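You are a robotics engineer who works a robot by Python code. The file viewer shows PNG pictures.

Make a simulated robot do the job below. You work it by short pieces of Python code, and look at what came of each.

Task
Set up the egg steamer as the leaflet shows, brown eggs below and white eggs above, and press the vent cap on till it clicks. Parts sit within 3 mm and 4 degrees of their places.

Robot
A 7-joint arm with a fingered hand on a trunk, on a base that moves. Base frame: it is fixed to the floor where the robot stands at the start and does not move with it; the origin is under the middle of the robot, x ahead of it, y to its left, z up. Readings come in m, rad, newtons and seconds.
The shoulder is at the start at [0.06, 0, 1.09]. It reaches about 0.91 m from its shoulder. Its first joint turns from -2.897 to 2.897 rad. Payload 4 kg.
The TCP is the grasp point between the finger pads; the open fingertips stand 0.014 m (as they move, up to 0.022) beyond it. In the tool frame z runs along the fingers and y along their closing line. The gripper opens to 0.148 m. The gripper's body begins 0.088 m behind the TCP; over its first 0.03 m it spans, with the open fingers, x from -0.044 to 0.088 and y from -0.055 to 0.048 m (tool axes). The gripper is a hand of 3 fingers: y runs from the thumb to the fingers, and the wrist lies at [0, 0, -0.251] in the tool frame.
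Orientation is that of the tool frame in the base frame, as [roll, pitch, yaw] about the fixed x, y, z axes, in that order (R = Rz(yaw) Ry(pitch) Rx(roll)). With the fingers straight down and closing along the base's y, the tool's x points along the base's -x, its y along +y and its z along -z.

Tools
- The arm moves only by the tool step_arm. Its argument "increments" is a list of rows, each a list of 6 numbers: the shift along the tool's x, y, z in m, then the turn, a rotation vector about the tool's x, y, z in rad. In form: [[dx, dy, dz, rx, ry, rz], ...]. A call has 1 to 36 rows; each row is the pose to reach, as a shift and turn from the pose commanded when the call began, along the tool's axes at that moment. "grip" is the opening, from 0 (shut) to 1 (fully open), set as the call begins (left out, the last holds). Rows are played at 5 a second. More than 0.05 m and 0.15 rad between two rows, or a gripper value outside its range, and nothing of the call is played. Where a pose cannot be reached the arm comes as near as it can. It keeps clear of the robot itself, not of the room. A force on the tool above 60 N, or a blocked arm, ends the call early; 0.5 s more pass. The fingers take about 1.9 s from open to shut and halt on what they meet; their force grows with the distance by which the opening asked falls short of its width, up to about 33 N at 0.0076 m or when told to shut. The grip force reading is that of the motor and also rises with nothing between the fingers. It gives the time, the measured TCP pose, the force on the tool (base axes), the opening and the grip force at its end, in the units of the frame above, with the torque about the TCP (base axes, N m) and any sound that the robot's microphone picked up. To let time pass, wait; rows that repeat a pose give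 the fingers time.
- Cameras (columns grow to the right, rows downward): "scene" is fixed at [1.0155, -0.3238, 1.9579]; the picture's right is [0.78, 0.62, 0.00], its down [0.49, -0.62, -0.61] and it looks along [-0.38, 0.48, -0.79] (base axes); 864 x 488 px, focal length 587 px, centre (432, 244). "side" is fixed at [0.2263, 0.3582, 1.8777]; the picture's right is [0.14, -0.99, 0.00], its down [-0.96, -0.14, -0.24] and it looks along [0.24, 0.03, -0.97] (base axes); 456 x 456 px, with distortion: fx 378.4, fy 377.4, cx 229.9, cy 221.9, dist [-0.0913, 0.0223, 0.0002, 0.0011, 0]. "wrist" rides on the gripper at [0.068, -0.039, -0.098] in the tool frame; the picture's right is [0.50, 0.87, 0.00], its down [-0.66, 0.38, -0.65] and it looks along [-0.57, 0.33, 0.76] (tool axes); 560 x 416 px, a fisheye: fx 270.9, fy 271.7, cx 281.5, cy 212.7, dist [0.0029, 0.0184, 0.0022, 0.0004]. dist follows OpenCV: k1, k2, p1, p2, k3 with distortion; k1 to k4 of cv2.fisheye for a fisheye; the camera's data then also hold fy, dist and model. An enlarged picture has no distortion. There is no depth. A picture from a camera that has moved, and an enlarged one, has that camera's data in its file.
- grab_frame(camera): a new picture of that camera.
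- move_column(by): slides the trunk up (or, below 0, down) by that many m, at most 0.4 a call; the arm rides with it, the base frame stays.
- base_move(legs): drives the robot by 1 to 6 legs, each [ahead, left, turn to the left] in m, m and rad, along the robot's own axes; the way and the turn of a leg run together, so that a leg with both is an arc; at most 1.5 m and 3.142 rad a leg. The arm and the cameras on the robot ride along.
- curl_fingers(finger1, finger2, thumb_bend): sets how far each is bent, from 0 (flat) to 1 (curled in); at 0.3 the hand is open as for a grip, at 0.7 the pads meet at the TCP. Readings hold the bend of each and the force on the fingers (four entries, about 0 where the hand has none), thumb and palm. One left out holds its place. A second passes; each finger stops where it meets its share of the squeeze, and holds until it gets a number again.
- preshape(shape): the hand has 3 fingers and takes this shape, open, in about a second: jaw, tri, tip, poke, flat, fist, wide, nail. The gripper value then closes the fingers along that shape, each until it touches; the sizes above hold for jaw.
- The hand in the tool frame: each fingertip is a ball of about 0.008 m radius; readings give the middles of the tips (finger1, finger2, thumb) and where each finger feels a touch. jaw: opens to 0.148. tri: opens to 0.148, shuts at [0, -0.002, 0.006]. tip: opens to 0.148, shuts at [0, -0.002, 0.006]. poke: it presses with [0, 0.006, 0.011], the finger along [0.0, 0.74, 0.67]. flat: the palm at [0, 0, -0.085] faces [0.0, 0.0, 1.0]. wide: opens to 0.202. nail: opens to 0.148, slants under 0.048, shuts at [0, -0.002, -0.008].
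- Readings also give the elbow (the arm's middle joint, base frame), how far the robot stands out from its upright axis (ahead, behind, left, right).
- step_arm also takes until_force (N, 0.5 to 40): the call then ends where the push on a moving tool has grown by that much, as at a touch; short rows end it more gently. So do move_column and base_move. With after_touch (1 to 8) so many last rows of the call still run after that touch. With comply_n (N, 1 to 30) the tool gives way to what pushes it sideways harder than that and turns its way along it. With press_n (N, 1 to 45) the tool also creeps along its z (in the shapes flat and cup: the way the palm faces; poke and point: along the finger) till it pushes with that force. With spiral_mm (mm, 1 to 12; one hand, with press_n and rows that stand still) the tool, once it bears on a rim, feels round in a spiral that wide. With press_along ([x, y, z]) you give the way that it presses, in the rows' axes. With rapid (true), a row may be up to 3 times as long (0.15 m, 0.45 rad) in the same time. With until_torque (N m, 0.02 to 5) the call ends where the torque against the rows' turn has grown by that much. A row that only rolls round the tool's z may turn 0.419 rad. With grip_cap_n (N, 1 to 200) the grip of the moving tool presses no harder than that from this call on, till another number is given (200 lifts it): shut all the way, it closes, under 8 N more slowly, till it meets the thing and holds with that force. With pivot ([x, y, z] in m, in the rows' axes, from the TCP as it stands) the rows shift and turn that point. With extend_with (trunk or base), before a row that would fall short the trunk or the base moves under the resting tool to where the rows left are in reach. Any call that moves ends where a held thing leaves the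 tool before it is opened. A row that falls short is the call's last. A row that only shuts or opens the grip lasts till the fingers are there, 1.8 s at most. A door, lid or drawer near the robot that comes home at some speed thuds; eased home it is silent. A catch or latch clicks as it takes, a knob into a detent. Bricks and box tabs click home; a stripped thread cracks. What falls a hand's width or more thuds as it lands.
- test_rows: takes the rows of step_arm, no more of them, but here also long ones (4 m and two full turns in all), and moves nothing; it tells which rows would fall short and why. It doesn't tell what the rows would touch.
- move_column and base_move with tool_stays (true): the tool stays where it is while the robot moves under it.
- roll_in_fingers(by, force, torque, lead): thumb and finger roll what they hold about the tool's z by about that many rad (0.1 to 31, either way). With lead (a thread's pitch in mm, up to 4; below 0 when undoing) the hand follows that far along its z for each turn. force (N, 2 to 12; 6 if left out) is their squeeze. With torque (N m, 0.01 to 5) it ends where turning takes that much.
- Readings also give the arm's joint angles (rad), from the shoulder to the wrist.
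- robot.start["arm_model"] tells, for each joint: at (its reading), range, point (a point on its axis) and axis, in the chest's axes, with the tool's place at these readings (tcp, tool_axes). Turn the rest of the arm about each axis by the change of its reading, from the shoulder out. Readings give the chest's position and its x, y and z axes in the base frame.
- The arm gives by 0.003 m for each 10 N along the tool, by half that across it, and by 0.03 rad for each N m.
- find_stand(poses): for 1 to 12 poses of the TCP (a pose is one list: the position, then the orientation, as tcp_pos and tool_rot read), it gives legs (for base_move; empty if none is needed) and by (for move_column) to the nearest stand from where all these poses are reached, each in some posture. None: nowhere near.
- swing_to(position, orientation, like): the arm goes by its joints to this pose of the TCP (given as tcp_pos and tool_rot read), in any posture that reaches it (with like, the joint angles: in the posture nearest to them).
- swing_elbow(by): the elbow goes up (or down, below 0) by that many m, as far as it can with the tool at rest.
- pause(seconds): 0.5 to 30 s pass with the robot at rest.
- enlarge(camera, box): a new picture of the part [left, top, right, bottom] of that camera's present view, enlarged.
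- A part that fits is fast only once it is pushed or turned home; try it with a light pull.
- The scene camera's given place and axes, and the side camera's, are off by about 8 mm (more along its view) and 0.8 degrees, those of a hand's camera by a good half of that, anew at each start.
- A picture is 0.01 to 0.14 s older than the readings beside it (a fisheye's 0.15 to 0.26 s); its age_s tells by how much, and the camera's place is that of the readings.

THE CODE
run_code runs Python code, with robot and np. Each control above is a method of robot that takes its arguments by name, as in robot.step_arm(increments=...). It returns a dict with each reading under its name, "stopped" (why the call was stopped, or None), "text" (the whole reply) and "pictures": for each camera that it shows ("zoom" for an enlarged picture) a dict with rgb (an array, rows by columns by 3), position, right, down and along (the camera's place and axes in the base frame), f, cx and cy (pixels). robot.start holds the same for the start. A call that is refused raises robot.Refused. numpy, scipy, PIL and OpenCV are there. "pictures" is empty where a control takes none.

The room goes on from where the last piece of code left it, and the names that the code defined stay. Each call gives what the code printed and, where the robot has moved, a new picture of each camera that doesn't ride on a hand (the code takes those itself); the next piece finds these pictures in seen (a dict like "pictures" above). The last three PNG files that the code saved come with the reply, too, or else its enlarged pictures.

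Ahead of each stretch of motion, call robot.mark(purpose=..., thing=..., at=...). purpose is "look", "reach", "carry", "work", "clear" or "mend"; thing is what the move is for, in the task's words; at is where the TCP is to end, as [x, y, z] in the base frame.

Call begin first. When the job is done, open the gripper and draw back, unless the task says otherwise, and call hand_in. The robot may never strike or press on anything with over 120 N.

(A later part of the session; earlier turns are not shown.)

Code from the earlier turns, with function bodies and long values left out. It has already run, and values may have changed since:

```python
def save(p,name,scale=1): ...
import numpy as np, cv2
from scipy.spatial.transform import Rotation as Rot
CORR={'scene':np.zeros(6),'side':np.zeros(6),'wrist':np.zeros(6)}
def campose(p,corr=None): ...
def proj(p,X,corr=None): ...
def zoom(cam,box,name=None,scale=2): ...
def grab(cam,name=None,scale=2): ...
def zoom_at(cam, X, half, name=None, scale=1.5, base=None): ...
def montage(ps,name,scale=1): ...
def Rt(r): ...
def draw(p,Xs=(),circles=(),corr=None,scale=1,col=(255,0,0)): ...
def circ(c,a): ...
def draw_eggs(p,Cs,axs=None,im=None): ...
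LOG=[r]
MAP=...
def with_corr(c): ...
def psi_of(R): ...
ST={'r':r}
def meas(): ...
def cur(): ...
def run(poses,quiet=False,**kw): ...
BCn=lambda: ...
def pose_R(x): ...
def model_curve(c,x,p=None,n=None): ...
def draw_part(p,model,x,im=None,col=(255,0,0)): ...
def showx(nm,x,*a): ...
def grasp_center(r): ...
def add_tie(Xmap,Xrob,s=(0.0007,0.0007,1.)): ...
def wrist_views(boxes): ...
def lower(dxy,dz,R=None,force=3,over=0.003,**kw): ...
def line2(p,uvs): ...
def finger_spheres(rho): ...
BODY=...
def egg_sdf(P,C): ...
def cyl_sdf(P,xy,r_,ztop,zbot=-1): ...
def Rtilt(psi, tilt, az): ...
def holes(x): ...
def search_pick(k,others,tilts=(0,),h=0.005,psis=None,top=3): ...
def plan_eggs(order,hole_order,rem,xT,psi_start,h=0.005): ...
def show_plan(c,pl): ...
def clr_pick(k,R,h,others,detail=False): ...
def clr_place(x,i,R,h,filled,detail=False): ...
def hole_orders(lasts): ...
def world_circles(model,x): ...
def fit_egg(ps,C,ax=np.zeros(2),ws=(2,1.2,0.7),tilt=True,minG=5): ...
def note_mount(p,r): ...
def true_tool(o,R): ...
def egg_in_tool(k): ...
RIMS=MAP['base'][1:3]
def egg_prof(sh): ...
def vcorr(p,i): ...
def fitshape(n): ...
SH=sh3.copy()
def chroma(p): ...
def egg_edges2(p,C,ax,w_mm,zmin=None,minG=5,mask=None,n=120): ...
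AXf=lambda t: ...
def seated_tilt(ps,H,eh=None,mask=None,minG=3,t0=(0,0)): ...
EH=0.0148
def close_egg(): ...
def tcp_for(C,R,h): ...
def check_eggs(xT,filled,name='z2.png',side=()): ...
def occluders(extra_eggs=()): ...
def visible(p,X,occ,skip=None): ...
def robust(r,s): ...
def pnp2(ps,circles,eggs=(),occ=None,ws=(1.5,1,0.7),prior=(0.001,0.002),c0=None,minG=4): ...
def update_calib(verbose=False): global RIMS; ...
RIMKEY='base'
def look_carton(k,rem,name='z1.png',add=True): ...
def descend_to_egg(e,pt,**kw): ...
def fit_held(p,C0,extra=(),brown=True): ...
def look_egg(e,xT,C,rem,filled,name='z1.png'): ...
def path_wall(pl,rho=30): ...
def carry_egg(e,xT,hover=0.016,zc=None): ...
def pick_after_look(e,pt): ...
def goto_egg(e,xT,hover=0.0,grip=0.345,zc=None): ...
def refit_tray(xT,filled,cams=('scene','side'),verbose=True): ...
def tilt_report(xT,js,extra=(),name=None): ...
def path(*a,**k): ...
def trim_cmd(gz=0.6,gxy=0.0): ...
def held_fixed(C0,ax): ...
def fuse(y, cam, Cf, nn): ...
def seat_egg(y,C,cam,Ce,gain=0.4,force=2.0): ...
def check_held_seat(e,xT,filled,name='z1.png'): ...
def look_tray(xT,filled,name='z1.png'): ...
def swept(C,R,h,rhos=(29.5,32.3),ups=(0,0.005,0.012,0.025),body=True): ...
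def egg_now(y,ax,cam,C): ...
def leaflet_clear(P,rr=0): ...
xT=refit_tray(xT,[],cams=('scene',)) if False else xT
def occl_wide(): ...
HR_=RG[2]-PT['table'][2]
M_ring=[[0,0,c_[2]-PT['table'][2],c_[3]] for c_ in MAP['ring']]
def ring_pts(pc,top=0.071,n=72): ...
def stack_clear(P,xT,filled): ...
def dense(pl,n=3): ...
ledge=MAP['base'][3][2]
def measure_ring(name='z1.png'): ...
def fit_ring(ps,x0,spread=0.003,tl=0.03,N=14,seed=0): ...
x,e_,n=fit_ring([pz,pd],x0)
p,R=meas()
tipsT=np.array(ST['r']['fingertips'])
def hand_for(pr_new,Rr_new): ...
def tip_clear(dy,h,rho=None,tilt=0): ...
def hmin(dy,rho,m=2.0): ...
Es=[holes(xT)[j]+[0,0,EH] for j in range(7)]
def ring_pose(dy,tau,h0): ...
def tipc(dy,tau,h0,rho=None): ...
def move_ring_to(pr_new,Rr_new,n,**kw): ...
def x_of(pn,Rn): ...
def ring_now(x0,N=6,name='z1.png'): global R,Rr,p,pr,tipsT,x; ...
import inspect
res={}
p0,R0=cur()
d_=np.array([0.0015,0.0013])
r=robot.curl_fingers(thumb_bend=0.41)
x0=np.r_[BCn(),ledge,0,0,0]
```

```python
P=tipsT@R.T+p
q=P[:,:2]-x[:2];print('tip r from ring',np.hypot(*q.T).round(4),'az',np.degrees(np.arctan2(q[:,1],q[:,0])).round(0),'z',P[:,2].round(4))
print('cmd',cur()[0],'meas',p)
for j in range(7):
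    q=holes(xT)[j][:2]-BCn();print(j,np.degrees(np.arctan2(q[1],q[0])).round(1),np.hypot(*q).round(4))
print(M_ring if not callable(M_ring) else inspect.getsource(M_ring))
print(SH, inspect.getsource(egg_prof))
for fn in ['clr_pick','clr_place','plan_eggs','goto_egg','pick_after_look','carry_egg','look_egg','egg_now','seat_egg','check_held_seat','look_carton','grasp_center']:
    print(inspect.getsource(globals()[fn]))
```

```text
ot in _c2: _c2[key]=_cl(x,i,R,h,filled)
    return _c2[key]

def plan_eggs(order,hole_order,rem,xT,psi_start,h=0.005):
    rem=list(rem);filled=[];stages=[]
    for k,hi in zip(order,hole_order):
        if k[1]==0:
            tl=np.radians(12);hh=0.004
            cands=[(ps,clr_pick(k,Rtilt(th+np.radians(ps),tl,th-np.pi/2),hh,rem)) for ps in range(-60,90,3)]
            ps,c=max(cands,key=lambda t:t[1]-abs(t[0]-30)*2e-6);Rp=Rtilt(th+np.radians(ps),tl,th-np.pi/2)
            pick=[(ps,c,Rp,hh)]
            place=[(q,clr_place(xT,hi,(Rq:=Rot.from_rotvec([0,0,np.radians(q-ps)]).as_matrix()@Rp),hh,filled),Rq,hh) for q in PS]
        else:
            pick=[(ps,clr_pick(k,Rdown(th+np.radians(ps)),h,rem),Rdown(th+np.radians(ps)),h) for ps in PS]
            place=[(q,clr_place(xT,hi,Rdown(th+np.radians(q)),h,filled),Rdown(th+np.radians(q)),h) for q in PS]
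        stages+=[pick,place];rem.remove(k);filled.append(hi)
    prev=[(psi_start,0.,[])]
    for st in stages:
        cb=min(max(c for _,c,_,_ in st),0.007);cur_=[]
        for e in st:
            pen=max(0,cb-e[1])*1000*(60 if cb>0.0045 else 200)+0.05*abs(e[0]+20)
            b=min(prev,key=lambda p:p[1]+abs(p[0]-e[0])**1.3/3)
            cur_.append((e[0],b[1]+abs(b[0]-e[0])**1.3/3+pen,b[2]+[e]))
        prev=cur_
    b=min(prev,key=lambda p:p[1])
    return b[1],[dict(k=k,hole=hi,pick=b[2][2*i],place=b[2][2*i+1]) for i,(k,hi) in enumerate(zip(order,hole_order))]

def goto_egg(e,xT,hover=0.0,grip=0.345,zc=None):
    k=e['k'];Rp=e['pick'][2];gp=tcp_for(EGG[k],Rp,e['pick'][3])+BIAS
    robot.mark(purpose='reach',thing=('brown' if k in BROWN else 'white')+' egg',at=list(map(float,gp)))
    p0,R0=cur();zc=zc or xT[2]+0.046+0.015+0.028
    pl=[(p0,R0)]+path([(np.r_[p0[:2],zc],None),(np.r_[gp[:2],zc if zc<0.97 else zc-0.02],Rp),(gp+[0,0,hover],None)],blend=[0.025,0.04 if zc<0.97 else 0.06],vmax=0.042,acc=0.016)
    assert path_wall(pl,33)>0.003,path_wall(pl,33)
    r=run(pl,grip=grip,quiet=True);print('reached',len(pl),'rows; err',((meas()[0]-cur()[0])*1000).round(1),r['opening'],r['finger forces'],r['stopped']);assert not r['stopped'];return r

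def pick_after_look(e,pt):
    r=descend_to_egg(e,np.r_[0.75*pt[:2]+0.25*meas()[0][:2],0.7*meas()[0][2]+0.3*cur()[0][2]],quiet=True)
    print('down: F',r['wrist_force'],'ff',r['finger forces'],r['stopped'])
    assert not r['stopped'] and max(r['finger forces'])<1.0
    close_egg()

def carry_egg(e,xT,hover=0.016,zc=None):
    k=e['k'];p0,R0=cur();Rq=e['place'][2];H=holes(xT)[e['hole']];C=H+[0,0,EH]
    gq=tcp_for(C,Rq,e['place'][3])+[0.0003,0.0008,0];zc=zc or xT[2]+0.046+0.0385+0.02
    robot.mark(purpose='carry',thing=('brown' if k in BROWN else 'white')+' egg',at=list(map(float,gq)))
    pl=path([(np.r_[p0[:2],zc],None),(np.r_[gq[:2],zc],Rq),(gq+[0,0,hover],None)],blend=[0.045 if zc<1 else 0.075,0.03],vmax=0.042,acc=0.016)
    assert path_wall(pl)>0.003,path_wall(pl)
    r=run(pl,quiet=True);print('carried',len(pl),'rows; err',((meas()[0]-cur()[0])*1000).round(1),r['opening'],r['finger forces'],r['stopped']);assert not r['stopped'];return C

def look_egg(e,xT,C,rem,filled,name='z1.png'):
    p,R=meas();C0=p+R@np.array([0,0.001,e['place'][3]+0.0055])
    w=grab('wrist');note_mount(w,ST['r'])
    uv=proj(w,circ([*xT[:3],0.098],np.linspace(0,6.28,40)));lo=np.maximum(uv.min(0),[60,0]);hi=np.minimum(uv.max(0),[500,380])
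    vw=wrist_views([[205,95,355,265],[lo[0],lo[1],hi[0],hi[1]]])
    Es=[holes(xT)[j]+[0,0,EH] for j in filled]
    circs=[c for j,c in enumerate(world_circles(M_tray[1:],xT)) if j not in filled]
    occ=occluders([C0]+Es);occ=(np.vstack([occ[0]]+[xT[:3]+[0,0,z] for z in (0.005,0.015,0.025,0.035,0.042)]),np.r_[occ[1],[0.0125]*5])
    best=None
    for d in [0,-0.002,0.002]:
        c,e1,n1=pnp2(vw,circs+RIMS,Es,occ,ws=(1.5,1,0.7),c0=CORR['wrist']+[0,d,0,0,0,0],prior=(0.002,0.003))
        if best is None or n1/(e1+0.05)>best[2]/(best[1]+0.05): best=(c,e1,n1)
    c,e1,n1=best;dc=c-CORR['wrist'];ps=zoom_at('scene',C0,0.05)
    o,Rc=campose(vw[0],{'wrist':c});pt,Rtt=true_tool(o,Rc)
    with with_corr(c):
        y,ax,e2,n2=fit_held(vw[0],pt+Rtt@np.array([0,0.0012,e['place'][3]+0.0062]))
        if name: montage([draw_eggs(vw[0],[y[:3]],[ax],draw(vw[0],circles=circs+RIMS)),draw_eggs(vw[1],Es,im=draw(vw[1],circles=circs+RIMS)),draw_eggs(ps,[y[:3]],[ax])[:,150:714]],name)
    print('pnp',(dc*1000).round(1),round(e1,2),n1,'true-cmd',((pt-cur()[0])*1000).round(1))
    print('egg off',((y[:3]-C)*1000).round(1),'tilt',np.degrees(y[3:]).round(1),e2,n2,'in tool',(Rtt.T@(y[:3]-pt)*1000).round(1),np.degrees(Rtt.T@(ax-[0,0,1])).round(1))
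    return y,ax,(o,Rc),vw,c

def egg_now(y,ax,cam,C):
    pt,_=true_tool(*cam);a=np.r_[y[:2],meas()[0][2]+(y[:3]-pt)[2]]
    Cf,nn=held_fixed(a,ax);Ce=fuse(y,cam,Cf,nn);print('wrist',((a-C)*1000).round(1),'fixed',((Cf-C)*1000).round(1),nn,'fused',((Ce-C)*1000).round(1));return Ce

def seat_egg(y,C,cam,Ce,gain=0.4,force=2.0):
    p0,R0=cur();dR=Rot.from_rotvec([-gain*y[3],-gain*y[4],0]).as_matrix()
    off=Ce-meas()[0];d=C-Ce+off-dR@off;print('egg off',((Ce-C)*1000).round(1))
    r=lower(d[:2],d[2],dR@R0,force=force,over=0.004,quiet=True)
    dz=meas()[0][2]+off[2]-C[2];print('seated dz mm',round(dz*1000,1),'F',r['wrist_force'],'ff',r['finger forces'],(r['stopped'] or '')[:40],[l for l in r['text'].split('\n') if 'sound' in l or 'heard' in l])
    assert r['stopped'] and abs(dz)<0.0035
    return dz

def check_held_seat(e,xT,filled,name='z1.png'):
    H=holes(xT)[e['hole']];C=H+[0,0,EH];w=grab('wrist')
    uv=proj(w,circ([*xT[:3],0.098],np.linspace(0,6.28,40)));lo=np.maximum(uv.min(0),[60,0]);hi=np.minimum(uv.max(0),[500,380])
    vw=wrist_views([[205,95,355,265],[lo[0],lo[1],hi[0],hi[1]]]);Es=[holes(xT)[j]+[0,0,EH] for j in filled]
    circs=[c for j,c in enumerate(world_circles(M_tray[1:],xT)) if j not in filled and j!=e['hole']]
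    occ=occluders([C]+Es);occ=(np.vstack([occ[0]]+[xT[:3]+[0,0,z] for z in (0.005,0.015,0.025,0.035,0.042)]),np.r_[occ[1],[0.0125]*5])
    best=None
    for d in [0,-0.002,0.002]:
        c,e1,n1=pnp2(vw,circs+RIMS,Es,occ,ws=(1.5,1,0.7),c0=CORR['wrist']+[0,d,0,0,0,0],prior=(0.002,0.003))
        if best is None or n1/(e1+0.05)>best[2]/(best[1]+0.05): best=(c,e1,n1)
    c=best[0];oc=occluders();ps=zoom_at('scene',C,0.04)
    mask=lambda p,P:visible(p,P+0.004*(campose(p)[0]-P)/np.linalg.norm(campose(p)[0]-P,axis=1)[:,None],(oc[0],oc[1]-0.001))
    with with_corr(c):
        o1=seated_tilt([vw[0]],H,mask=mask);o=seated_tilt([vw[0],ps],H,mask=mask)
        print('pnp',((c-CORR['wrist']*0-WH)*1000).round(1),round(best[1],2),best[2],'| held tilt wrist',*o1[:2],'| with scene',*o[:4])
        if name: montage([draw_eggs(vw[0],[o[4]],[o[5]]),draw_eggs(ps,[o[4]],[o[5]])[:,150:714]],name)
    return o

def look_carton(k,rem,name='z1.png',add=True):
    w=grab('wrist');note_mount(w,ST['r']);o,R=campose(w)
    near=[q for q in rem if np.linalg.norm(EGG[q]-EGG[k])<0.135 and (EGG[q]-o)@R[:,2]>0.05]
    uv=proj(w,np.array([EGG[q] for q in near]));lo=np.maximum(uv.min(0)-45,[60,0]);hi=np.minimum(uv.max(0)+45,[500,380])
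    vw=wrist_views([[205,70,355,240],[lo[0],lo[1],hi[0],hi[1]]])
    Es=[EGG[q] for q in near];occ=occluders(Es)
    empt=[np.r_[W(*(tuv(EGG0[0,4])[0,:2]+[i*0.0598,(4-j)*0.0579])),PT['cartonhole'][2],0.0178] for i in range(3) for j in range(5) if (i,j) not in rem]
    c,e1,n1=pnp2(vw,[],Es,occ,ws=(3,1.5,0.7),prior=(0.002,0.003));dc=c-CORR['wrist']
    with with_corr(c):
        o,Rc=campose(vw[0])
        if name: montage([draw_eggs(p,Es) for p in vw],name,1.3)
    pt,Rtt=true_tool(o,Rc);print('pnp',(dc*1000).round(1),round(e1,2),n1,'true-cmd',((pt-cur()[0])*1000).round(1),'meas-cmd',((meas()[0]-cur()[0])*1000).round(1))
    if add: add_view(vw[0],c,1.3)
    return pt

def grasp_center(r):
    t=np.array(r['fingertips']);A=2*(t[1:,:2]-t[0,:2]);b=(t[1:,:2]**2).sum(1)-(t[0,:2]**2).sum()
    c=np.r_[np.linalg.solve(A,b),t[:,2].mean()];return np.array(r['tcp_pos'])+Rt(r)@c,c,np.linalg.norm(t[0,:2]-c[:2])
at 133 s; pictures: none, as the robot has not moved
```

```python
P=tipsT@R.T+p
q=P[:,:2]-x[:2];print('tip r from ring',np.hypot(*q.T).round(4),'az',np.degrees(np.arctan2(q[:,1],q[:,0])).round(0),'z',P[:,2].round(4))
print('cmd',cur()[0],'meas',p)
for j in range(7):
    q=holes(xT)[j][:2]-BCn();print(j,np.degrees(np.arctan2(q[1],q[0])).round(1),np.hypot(*q).round(4))
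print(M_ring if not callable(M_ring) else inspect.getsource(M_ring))
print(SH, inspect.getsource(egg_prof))
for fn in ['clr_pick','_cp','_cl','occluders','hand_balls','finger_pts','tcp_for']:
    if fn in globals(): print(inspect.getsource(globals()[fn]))
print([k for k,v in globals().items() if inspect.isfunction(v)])
```

```text
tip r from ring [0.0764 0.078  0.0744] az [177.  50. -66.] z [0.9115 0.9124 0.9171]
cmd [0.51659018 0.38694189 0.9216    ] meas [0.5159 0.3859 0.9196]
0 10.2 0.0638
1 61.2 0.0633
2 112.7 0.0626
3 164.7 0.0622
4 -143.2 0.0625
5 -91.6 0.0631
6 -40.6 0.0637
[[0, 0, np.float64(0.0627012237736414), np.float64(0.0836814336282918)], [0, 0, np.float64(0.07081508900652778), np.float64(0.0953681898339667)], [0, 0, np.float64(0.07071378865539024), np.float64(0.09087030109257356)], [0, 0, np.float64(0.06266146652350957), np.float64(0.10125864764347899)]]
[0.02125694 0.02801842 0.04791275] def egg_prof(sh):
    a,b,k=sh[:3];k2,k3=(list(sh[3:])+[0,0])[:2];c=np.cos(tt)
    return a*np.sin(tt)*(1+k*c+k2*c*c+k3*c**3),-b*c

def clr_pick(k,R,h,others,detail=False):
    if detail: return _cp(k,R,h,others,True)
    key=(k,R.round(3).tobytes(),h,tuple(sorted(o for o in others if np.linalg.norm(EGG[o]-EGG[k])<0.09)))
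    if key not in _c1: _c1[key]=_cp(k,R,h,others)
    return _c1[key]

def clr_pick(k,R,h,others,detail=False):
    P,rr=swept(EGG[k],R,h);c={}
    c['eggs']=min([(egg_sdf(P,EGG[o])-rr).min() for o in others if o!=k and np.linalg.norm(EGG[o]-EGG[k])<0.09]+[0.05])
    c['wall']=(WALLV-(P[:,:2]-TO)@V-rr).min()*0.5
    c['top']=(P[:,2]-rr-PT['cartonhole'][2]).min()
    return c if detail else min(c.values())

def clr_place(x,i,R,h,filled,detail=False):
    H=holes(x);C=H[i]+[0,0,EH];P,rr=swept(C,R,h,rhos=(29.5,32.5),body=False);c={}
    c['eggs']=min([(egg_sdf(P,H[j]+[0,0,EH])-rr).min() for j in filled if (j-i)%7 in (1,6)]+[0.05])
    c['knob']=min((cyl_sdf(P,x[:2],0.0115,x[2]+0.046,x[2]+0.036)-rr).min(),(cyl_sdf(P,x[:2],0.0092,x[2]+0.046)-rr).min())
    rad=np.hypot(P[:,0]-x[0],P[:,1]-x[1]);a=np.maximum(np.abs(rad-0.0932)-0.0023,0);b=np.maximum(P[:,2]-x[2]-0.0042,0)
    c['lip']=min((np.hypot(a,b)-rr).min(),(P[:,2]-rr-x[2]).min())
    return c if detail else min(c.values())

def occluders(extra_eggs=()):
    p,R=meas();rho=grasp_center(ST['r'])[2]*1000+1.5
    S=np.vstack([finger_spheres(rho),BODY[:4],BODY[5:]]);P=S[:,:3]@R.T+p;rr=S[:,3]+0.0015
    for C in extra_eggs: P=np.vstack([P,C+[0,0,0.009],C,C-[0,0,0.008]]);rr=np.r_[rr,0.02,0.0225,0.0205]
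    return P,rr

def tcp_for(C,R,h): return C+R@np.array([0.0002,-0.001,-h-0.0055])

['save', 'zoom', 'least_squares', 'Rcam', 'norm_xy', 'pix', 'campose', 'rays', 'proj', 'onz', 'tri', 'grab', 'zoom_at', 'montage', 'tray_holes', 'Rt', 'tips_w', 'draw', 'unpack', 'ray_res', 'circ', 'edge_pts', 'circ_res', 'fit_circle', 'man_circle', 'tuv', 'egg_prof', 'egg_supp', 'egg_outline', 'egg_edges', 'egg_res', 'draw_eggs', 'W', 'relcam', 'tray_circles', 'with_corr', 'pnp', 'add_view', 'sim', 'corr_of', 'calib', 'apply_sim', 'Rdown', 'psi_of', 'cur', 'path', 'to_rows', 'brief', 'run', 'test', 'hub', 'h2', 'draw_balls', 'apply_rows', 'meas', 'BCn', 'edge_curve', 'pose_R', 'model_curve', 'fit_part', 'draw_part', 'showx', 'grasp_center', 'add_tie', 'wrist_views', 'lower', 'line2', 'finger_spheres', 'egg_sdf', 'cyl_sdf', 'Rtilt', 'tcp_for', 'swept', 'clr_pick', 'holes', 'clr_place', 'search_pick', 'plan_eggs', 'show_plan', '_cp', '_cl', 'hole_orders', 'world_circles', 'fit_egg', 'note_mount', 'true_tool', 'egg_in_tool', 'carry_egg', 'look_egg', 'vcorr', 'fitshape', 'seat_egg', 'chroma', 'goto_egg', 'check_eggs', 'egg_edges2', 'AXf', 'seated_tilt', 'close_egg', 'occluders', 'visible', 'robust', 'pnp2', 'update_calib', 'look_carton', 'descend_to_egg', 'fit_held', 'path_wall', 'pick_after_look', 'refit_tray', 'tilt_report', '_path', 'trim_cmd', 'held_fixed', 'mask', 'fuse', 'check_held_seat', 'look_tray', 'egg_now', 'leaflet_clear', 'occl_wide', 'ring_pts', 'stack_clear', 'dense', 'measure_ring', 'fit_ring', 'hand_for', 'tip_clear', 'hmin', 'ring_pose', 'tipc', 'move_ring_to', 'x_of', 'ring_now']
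at 133 s; pictures: none, as the robot has not moved
```

```python
p0,R0=cur();psi0=psi_of(R0);print(psi0)
az1=np.radians(174.)
Rh=Rtilt(np.radians(24),np.radians(3),np.radians(174))
print('tips z with tilt',(np.array([[0.039,0.0225,0.006],[-0.039,0.0225,0.006],[0,-0.045,0.006]])@Rh.T).round(4))
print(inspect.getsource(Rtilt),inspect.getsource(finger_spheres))
print(finger_spheres(45).round(4))
```

```text
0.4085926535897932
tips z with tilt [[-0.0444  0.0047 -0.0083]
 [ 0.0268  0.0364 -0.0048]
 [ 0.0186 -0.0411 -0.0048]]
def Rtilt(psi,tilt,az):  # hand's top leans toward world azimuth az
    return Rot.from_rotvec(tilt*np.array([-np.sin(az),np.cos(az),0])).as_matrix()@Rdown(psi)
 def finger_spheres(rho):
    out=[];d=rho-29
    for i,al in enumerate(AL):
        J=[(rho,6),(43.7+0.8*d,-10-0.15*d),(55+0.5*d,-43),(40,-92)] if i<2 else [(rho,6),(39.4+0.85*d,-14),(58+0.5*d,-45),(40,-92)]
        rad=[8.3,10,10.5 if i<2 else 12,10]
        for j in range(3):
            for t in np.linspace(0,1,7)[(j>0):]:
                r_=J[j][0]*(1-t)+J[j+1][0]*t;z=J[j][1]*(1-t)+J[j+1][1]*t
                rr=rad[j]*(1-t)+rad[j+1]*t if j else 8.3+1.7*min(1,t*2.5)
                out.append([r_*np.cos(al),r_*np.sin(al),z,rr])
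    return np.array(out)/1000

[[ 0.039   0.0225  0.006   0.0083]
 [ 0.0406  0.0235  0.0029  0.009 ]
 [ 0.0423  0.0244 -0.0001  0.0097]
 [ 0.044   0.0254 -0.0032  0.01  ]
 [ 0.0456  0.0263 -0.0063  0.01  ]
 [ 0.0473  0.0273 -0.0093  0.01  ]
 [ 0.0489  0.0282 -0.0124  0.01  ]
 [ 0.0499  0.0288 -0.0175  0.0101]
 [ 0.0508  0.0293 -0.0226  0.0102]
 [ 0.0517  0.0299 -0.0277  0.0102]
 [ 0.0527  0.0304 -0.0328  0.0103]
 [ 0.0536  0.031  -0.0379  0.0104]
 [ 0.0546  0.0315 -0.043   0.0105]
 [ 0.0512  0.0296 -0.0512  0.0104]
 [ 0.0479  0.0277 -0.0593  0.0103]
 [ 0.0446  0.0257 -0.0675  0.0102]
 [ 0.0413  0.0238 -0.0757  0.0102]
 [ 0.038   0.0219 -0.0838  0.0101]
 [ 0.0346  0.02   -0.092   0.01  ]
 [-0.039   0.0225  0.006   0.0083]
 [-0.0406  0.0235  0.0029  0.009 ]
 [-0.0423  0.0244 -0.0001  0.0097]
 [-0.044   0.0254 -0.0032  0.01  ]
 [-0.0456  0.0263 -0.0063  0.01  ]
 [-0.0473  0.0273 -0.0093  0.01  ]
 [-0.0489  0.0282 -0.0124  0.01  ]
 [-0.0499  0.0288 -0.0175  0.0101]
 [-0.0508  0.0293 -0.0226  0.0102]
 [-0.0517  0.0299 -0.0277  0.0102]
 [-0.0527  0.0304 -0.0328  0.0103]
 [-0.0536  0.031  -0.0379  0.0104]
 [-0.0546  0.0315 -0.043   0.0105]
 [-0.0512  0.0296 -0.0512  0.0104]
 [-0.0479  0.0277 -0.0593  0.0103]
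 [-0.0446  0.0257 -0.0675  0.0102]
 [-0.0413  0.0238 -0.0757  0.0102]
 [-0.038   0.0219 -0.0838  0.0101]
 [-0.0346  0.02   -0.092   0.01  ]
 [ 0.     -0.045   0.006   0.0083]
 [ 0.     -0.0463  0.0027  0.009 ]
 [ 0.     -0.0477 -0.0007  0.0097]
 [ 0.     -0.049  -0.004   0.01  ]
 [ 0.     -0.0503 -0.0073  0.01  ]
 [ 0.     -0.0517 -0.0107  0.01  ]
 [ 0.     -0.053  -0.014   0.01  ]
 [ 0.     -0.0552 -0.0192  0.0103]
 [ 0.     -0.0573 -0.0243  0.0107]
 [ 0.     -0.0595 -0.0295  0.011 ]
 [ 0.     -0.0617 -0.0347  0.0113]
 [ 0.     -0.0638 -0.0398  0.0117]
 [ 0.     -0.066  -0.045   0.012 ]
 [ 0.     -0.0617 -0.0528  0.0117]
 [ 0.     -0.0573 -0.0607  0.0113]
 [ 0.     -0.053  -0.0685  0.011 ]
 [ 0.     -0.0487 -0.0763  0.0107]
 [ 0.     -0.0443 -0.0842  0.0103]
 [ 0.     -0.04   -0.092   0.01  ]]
at 133 s; pictures: none, as the robot has not moved
```

```python
tip1=np.array([0.039,0.0225,0.006]);tip2=np.array([-0.039,0.0225,0.006])
H3=holes(xT)[3];inw=(BCn()-H3[:2]);inw/=np.linalg.norm(inw)
tgt=np.r_[H3[:2]+0.007*inw,0.906+0.008+0.035]-Rh@tip1;print(tgt)
robot.mark(purpose='clear',thing='ring',at=list(map(float,tgt)))
p0,R0=cur();rv=Rot.from_matrix(Rh@R0.T).as_rotvec()
pl=[]
for dz,s_ in ((0.002,0),(0.007,0.0),(0.015,0.15),(0.024,0.45),(0.031,0.75),(None,0.95),(None,1)):
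    z=tgt[2] if dz is None else p0[2]+dz
    pl.append((np.r_[p0[:2]+[0.0003,-0.001]+s_*(tgt[:2]-p0[:2]-[0.0003,-0.001]),z],Rot.from_rotvec(s_*rv).as_matrix()@R0))
r=run(pl,grip=0.5);print(r['text'])
pz=ring_now(np.r_[BCn(),ledge,0,0,0])
```

```text
[0.50420857 0.39853073 0.9573482 ]
t=135.0 tcp=[0.5039, 0.3995, 0.9569] rot=[-3.115, 0.045, -2.727] F=[-0.5, 0.2, -0.3] open=0.0738 gf=0.1 ff=[0.0, 0.0, 0.1, 0.1, 0.0, 0.0] stop=None
   joints allow a turn about the tool's z of: [4.538, -2.618]
   err mm [-0.3  1.  -0.4] mrad [-0.  0. -5.]
t: 135.0
tcp_pos: [0.5039, 0.3995, 0.9569]
tool_rot: [-3.115, 0.045, -2.727]
wrist_force: [-0.5, 0.2, -0.3]
wrist_torque: [0.01, 0.02, -0.04]
opening: 0.0738
grasp_force: 0.1
shape: jaw
bend: [0.51, 0.51, 0.49]
finger forces: [0.0, 0.0, 0.1, 0.1, 0.0, 0.0]
fingertips: [[0.0382, 0.0216, 0.0067], [-0.037, 0.0219, 0.006], [0.0002, -0.0462, 0.0059]]
joint angles: [0.019, 0.182, 0.244, 2.194, -0.115, 0.735, -1.283]
elbow: [0.2919, 0.245, 1.4158]
joints allow a turn about the tool's z of: [4.538, -2.618]
trunk travel left (down, up): [-0.525, 0.065]
robot x, y, heading: [0.1484, 0.176, 0.396]
stands out: [0.478, 0.337, 0.341, 0.303]
chest position: [0.1505, 0.1805, 1.0899]
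chest axes: [[0.9223, 0.3865, 0.0], [-0.3865, 0.9223, 0.0], [0.0, 0.0, 1.0]]
ring bottom xy-base mm [-0.25  2.41] z 0.8596 tilt deg [-0.01  0.18] yaw 0.0 0.114 768 tilt 0.18 lean az 3.0 low point over ledge mm 0.9
tip clearance [34.1 40.3 46.4]
at 135 s; pictures: scene, side, z1.png
```

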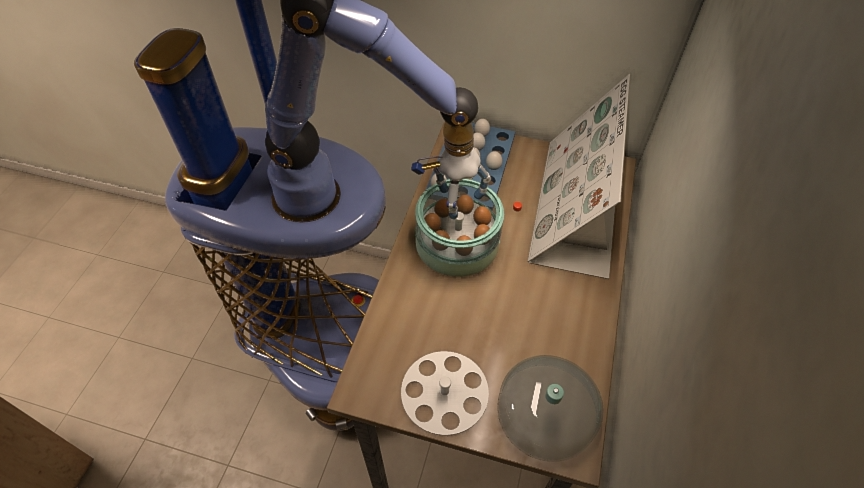

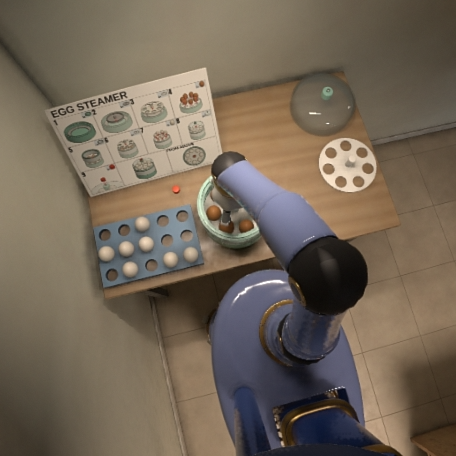

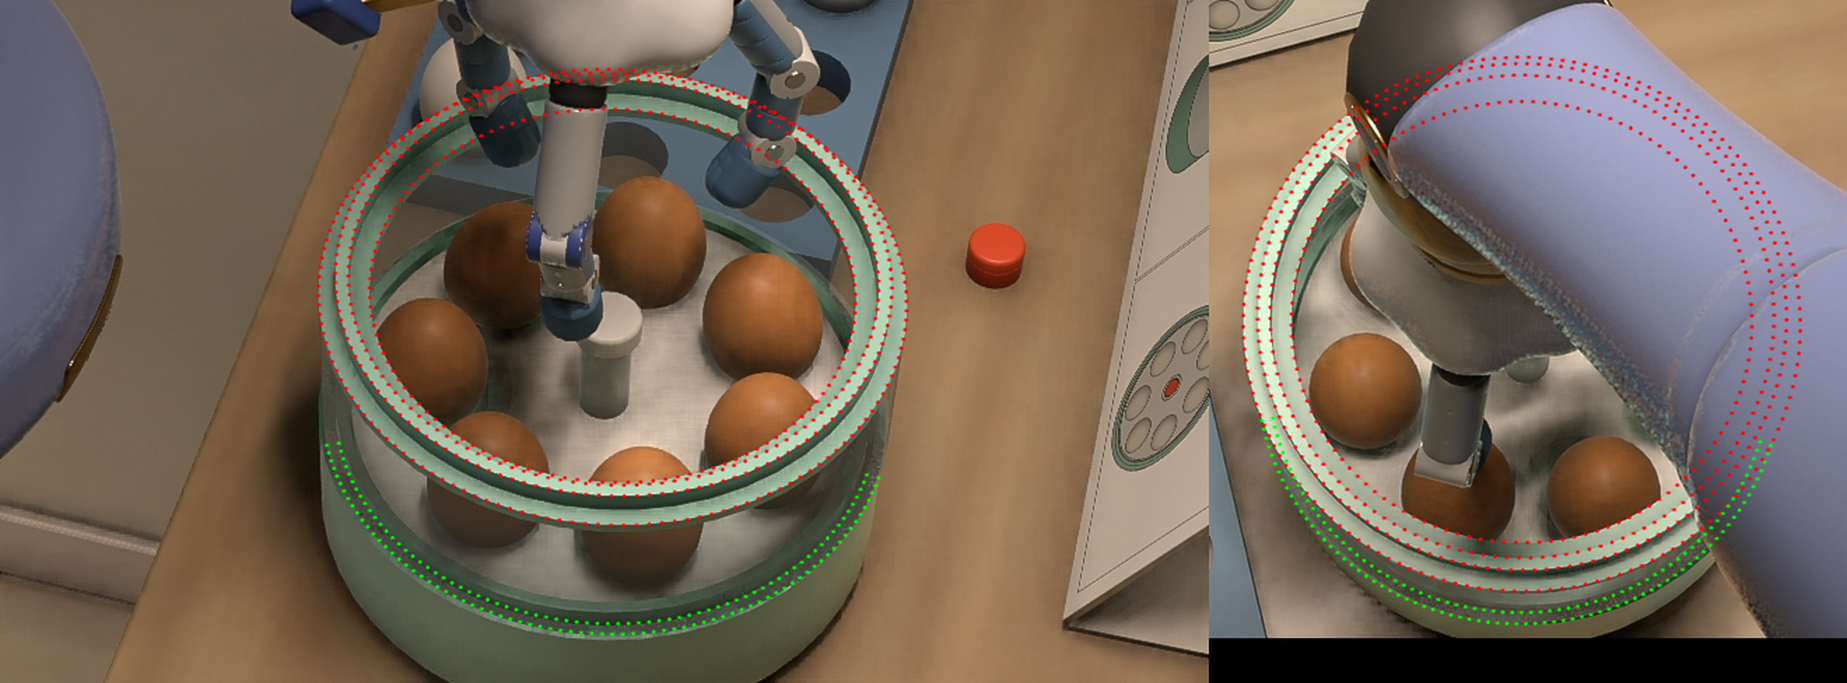

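```python
xR=x.copy()
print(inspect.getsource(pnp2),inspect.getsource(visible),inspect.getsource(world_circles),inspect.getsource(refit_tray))
print(RIMS,RIMKEY,MAP['base'] if 'base' in MAP else MAP.keys())
w=grab('wrist','w.png',2)
```

```text
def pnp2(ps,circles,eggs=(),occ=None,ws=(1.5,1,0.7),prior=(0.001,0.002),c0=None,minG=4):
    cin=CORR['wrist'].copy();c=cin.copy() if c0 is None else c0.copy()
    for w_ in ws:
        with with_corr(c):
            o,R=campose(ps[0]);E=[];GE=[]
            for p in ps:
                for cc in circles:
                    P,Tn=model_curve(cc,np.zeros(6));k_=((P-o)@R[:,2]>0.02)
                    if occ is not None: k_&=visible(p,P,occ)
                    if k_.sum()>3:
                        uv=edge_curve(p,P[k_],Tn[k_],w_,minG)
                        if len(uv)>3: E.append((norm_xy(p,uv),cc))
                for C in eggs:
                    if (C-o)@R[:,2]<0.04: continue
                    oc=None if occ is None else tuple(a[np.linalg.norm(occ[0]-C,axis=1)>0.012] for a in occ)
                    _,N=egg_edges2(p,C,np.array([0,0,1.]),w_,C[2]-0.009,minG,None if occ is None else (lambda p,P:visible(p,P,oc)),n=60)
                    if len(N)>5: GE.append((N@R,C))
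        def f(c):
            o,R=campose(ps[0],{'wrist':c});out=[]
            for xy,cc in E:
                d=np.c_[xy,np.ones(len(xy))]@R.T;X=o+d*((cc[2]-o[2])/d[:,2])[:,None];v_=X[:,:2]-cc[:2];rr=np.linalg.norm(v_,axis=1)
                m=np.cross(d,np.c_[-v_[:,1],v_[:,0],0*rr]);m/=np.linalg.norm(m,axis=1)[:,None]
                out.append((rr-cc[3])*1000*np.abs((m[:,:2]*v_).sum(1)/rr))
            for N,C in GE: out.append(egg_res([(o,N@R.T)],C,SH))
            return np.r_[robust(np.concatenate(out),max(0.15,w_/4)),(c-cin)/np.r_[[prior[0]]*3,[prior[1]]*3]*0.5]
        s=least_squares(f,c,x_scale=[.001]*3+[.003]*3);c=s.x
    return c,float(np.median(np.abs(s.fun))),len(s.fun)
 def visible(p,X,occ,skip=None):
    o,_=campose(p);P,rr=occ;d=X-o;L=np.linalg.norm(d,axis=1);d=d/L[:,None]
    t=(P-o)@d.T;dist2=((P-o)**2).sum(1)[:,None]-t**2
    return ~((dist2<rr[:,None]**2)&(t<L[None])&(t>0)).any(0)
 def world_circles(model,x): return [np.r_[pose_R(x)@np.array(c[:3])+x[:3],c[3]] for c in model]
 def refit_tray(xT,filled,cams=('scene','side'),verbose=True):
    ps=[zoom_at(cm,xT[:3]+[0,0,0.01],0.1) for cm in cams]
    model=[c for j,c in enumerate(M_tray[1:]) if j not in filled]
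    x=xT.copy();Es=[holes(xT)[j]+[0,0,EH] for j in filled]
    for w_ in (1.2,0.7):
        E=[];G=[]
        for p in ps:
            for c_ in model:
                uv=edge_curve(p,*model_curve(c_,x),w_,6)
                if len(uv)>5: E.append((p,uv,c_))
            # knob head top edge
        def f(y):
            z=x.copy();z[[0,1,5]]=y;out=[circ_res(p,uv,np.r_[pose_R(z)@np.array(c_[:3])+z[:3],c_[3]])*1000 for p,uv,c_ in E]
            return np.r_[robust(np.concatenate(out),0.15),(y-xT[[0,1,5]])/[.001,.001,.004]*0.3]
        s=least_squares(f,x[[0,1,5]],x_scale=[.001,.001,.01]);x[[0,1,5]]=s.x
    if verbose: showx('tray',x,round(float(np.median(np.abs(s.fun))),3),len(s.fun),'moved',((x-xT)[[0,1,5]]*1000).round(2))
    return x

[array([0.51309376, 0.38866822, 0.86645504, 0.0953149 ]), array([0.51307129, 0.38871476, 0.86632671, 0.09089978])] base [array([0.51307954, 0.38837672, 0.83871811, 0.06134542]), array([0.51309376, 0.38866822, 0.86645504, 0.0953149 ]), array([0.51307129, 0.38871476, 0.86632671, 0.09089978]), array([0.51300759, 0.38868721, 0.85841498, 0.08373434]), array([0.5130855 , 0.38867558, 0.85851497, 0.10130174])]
at 135 s; pictures: w.png
```

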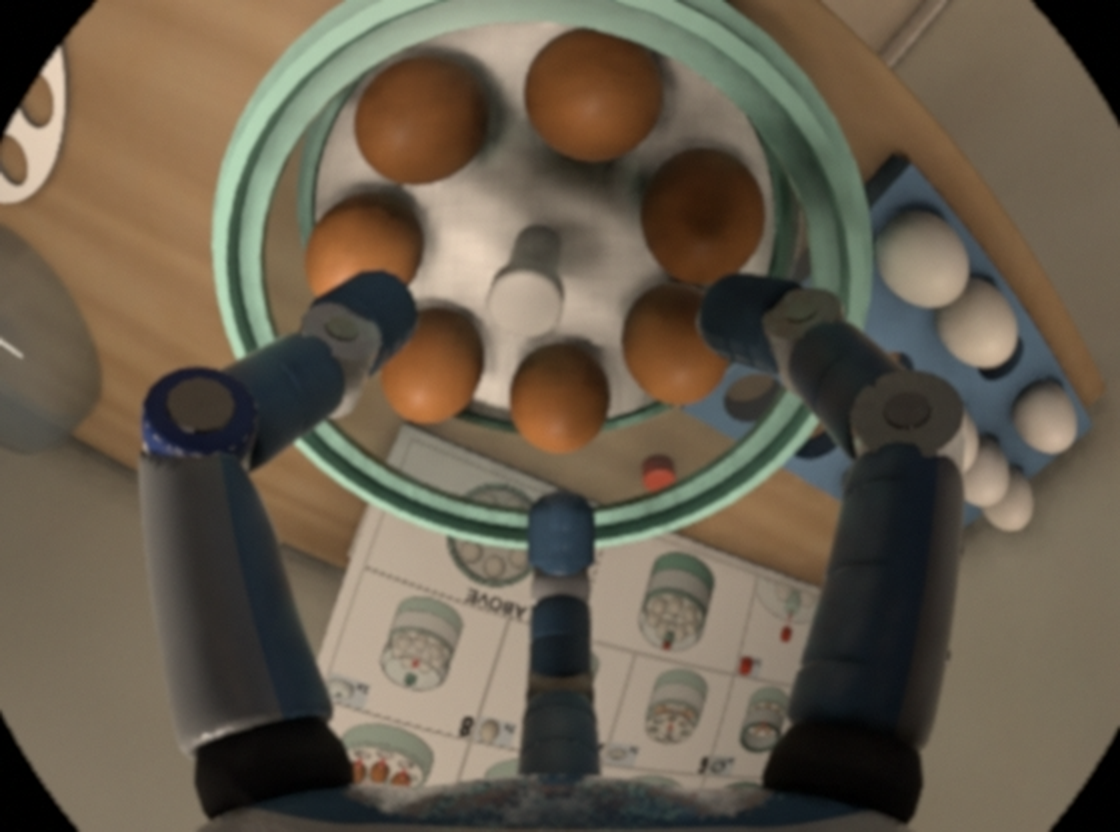

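```python
def ring_occ(xR):
    a=np.linspace(0,2*np.pi,120,endpoint=False);P=[];rr=[]
    for r_,z_,s_ in ((0.0865,HR_-0.003,0.0042),(0.093,HR_+0.002,0.007),(0.098,HR_-0.003,0.0045)):
        P.append(np.c_[r_*np.cos(a),r_*np.sin(a),np.full(len(a),z_)]+xR[:3]);rr+=[s_]*len(a)
    return np.vstack(P),np.array(rr)
def occ_all(xT,xR,skip=None):
    Es_=[holes(xT)[j]+[0,0,EH] for j in range(7) if j!=skip]
    o=occluders(Es_);q=ring_occ(xR);k=np.array([xT[:3]+[0,0,z] for z in (0.005,0.015,0.025,0.035,0.041)])
    return np.vstack([o[0],q[0],k]),np.r_[o[1],q[1],[0.011,0.011,0.011,0.0135,0.0135]]
def lean_fit(ps,j,xT,xR,starts=((0,0),),eh=None):
    oc=occ_all(xT,xR,j);mask=lambda p,P:visible(p,P,oc);H=holes(xT)[j];best=None
    for t0 in starts:
        try: o=seated_tilt(ps,H,mask=mask,t0=np.radians(t0))
        except Exception as ex: continue
        sc=sum(o[2])/(o[3]+0.05)
        if best is None or sc>best[0]: best=(sc,o)
    return best[1]
# base check from the scene camera
ps=zoom_at('scene',np.r_[BCn(),0.86],0.125)
for j in (0,2,4,6,1,3):
    a=zoom_at('scene',holes(xT)[j]+[0,0,0.02],0.04)
    st=((0,0),) if j not in (1,3) else ((4.5,-14),(-5,15),(0,20),(5,20),(-10,20),(10,15))
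    o=lean_fit([a],j,xT,xR,st);print(j,*o[:4]);res[j]=o
im=draw(ps,circles=MAP['base'][1:])
for j in (0,2,4,6,1,3): im=draw_eggs(ps,[res[j][4]],[res[j][5]],im)
save(im,'z1.png',2)
```

```text
0 [-0.8 -0.7] [-0.01 -0.02 -0.09  0.07] [55] 0.023
2 [ 0.1 -0.5] [0.01 0.01 0.01 0.03] [55] 0.027
4 [-3.4  0.3] [ 0.07  0.02 -0.12  0.24] [58] 0.046
6 [0.4 0.1] [0.   0.   0.02 0.07] [47] 0.023
1 [ 6.1 -9.4] [ 0.02  0.   -0.09  0.13] [75] 0.024
3 [-5.2 16.9] [ 0.2   0.01 -0.1  -0.04] [36] 0.052
at 135 s; pictures: z1.png
```

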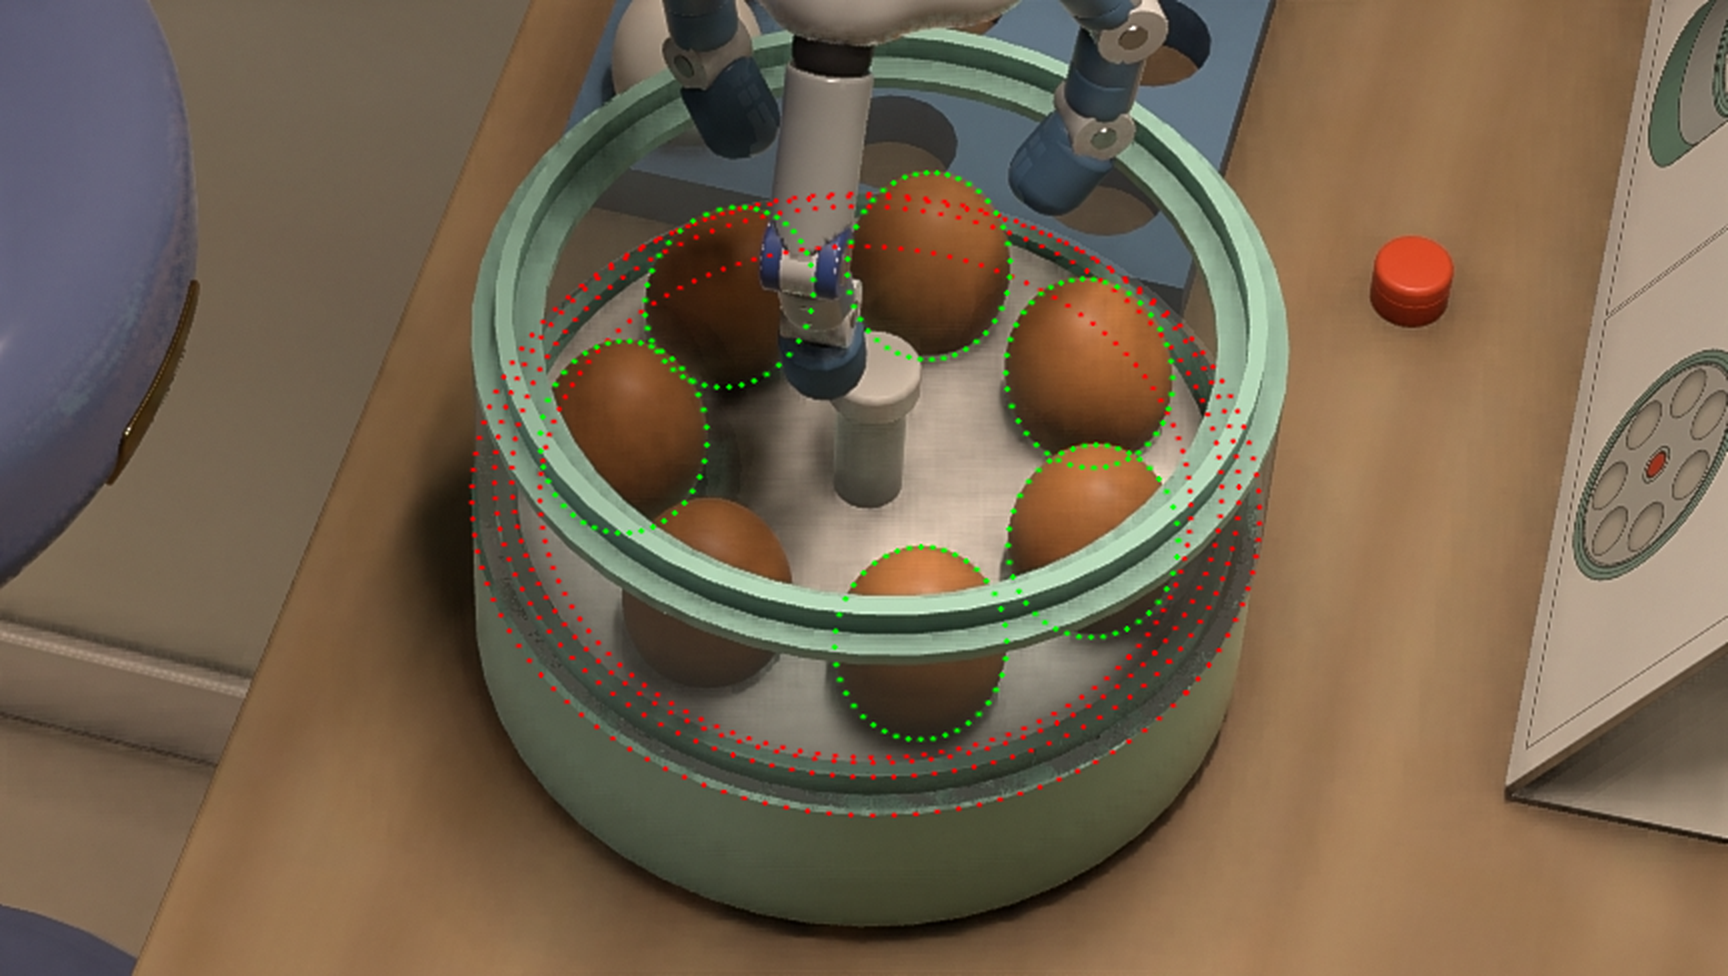

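```python
RING=world_circles(M_ring,xR)
def look_lean(js,t0s,good=(0,2,5,6),name='z1.png',verbose=True):
    w=grab('wrist')
    uv=proj(w,np.vstack([circ(RING[3],np.linspace(0,6.28,40)),circ([*xT[:3],0.09],np.linspace(0,6.28,40))]));lo=np.maximum(uv.min(0)-5,[60,0]);hi=np.minimum(uv.max(0)+5,[500,380])
    vw=wrist_views([[lo[0],lo[1],hi[0],hi[1]]])
    Eg=[holes(xT)[j]+[0,0,EH] for j in good]
    oh=occluders([holes(xT)[j]+[0,0,EH] for j in range(7)]);k=np.array([xT[:3]+[0,0,z] for z in (0.005,0.015,0.025,0.035,0.041)])
    oh=(np.vstack([oh[0],k]),np.r_[oh[1],[0.0125]*5]);best=None
    for d in [0,-0.002,0.002]:
        c,e1,n1=pnp2(vw,RING,Eg,oh,ws=(1.5,1,0.7),c0=CORR['wrist']+[0,d,0,0,0,0],prior=(0.002,0.003))
        if best is None or n1/(e1+0.05)>best[2]/(best[1]+0.05): best=(c,e1,n1)
    c=best[0];out={};ims=[]
    with with_corr(c):
        o_,Rc=campose(vw[0]);pt,Rtt=true_tool(o_,Rc)
        if verbose: print('pnp',((c-CORR['wrist'])*1000).round(1),round(best[1],3),best[2],'true-meas',((pt-meas()[0])*1000).round(1))
        for j,t0 in zip(js,t0s):
            C=holes(xT)[j]+[0,0,0.02];a=zoom_at('scene',C,0.04);u=proj(vw[0] if False else w,C)[0];b=zoom('wrist',[max(0,u[0]-65),max(0,u[1]-55),u[0]+65,u[1]+55])
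            st=[np.array(t0)+d for d in ((0,0),(4,0),(-4,0),(0,4),(0,-4))]
            o1=lean_fit([a],j,xT,xR,st);o2=lean_fit([b],j,xT,xR,st);o=lean_fit([a,b],j,xT,xR,st);out[j]=o
            print('egg',j,'scene',o1[0],o1[2],'wrist',o2[0],o2[2],'both',*o[:4])
            ims+=[draw_eggs(a,[o[4]],[o[5]])[:,200:664],draw_eggs(b,[o[4]],[o[5]])]
        if name: montage(ims[:4],name,0.95)
    return out,pt,Rtt
LE,pt,Rtt=look_lean([3,1,4],[(-5,17),(6,-9),(-3,0)])
```

```text
pnp [0. 0. 0. 0. 0. 0.] 0.109 552 true-meas [ 0.4  0.6 -0.3]
egg 3 scene [-5.6 17.1] [37] wrist [-4.4 19.1] [93] both [-4.6 19.5] [0.15 0.32 0.42 0.01 0.05] [38, 90] 0.054
egg 1 scene [ 6.  -9.5] [76] wrist [ 7.  -8.2] [81] both [ 7.8 -8.1] [-0.25  0.38  0.31  0.01  0.13] [77, 83] 0.071
egg 4 scene [-3.2  0.2] [58] wrist [-2.2  2.3] [97] both [-1.7 -0.1] [-0.02  0.6  -0.17  0.07  0.1 ] [58, 96] 0.041
at 135 s; pictures: z1.png
```

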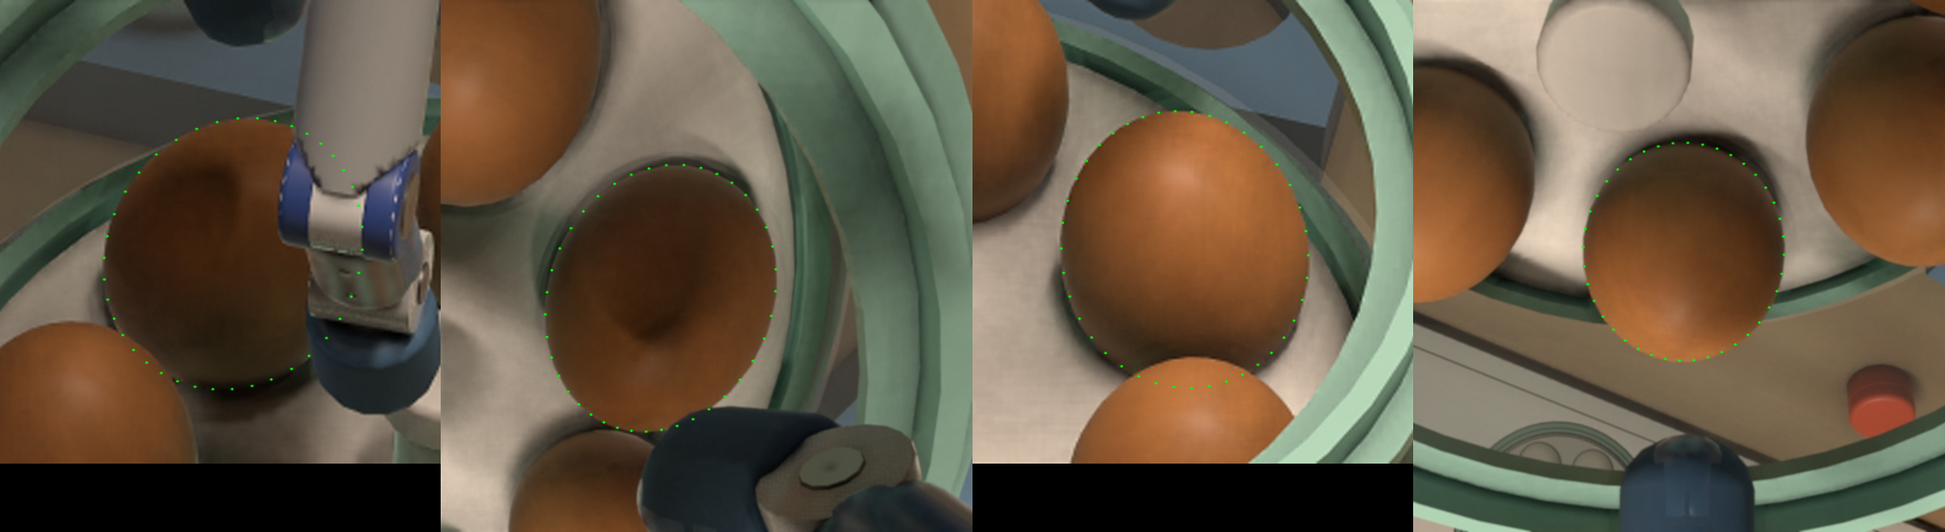

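```python
def tip_now(i):
    p,R=meas();return p+R@np.array(ST['r']['fingertips'][i])
def touch_target(j,t):
    L=np.radians([t[1],-t[0]]);a=np.linalg.norm(L);u=L/a;Pv=holes(xT)[j]+[0,0,EH-0.006]
    s=0.033*a;cc=0.0194*np.sin(a);off=cc+(s-cc)/2
    return np.r_[Pv[:2]+off*u,Pv[2]+0.0194*np.cos(a)+0.0146+0.008],-s*u,0.0194*(1-np.cos(a))
T,sv,dzv=touch_target(3,(-5,18.5));print(T,sv,dzv,tip_now(0))
p0,R0=cur();d=T-tip_now(0)-(pt-meas()[0])*0.6
S=np.vstack([finger_spheres(44.5),BODY]);pe=meas()[0]+d
for q_ in (pe,pe+np.r_[sv,0]):
    P=S[:,:3]@R0.T+q_;ro=ring_occ(xR)
    rad=np.hypot(P[:,0]-xR[0],P[:,1]-xR[1]);zr=P[:,2]-xR[2]-HR_
    print('flange',(np.hypot(np.maximum(0.0837-rad,0),np.maximum(zr,0))-S[:,3]).min().round(4),'lip',(np.hypot(np.maximum(0.0909-rad,0),np.maximum(zr-0.008,0))-S[:,3]).min().round(4),
      'eggs',[round(float((egg_sdf(P,Es[j])-S[:,3]).min()),4) for j in range(7)],'knob',(cyl_sdf(P,xT[:2],0.0115,xT[2]+0.046)-S[:,3]).min().round(4))
robot.mark(purpose='mend',thing='brown egg',at=list(map(float,p0+d)))
pl=[(p0+np.r_[d[:2]*a_,d[2]*b_+c_],R0) for a_,b_,c_ in ((0.5,0.25,0),(1,0.6,0),(1,1,0.007),(1,1,0.005))]
r=run(pl);print(tip_now(0)-T)
p0,R0=cur()
r=run([(p0+[0,0,-0.001*k],R0) for k in range(1,10)],until_force=0.9);print(r['text']);print(tip_now(0)-T)
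a=zoom_at('scene',holes(xT)[3]+[0,0,0.03],0.04,'z1.png')
```

```text
[0.46145161 0.4072998  0.91328926] [-0.01065524 -0.00287979] 0.0010750675552680035 [0.46064508 0.40385975 0.94791698]
flange 0.0092 lip 0.0134 eggs [0.04, 0.0065, 0.0261, 0.0008, 0.0354, 0.0223, 0.0248] knob 0.0102
flange 0.0012 lip 0.0042 eggs [0.0461, 0.0127, 0.0186, -0.0003, 0.0318, 0.0187, 0.0326] knob 0.0115
t=136.1 tcp=[0.5044, 0.4018, 0.928] rot=[-3.116, 0.043, -2.727] F=[-0.5, -0.2, 0.6] open=0.0727 gf=0.1 ff=[0.1, 0.0, 0.0, 0.0, 0.0, 0.0] stop=None
   joints allow a turn about the tool's z of: [5.411, -2.618]
   err mm [-0.4  0.2  0.1] mrad [-0.  2. -5.]
[-0.00054995  0.00106556  0.0062007 ]
t=138.0 tcp=[0.5035, 0.4036, 0.9231] rot=[-3.117, 0.044, -2.727] F=[-0.1, 0.5, -0.6] open=0.0731 gf=0.1 ff=[0.5, 0.1, 0.0, 0.1, 0.1, 0.1] stop=stopped in row 7: the force on the tool changed by as much as was asked; the commanded pose now lies on the row's line, as far along as the tool got
   touch: [[0.0402, 0.0215, 0.0151], -, -]
   joints allow a turn about the tool's z of: [5.411, -2.618]
   stopped in row 7: the force on the tool changed by as much as was asked; the commanded pose now lies on the row's line, as far along as the tool got
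   err mm [-1.3  2.   4.2] mrad [ 1.  2. -5.]
t: 138.0
tcp_pos: [0.5035, 0.4036, 0.9231]
tool_rot: [-3.117, 0.044, -2.727]
wrist_force: [-0.1, 0.5, -0.6]
wrist_torque: [0.02, 0.05, 0.01]
opening: 0.0731
grasp_force: 0.1
shape: jaw
bend: [0.5, 0.5, 0.5]
finger forces: [0.5, 0.1, 0.0, 0.1, 0.1, 0.1]
fingertips: [[0.038, 0.0215, 0.0063], [-0.038, 0.0229, 0.0064], [-0.0006, -0.0454, 0.0054]]
touch: [[0.0402, 0.0215, 0.0151], -, -]
joint angles: [-0.003, 0.265, 0.234, 2.22, -0.159, 0.632, -1.234]
elbow: [0.3168, 0.2583, 1.4032]
joints allow a turn about the tool's z of: [5.411, -2.618]
trunk travel left (down, up): [-0.525, 0.065]
robot x, y, heading: [0.1484, 0.1761, 0.396]
stands out: [0.48, 0.337, 0.342, 0.303]
chest position: [0.1505, 0.1805, 1.0899]
chest axes: [[0.9223, 0.3865, 0.0], [-0.3865, 0.9223, -0.0001], [0.0, 0.0001, 1.0]]
stopped in row 7: the force on the tool changed by as much as was asked; the commanded pose now lies on the row's line, as far along as the tool got
[-0.00101931  0.00065971  0.0013191 ]
at 138 s; pictures: scene, side, z1.png
```

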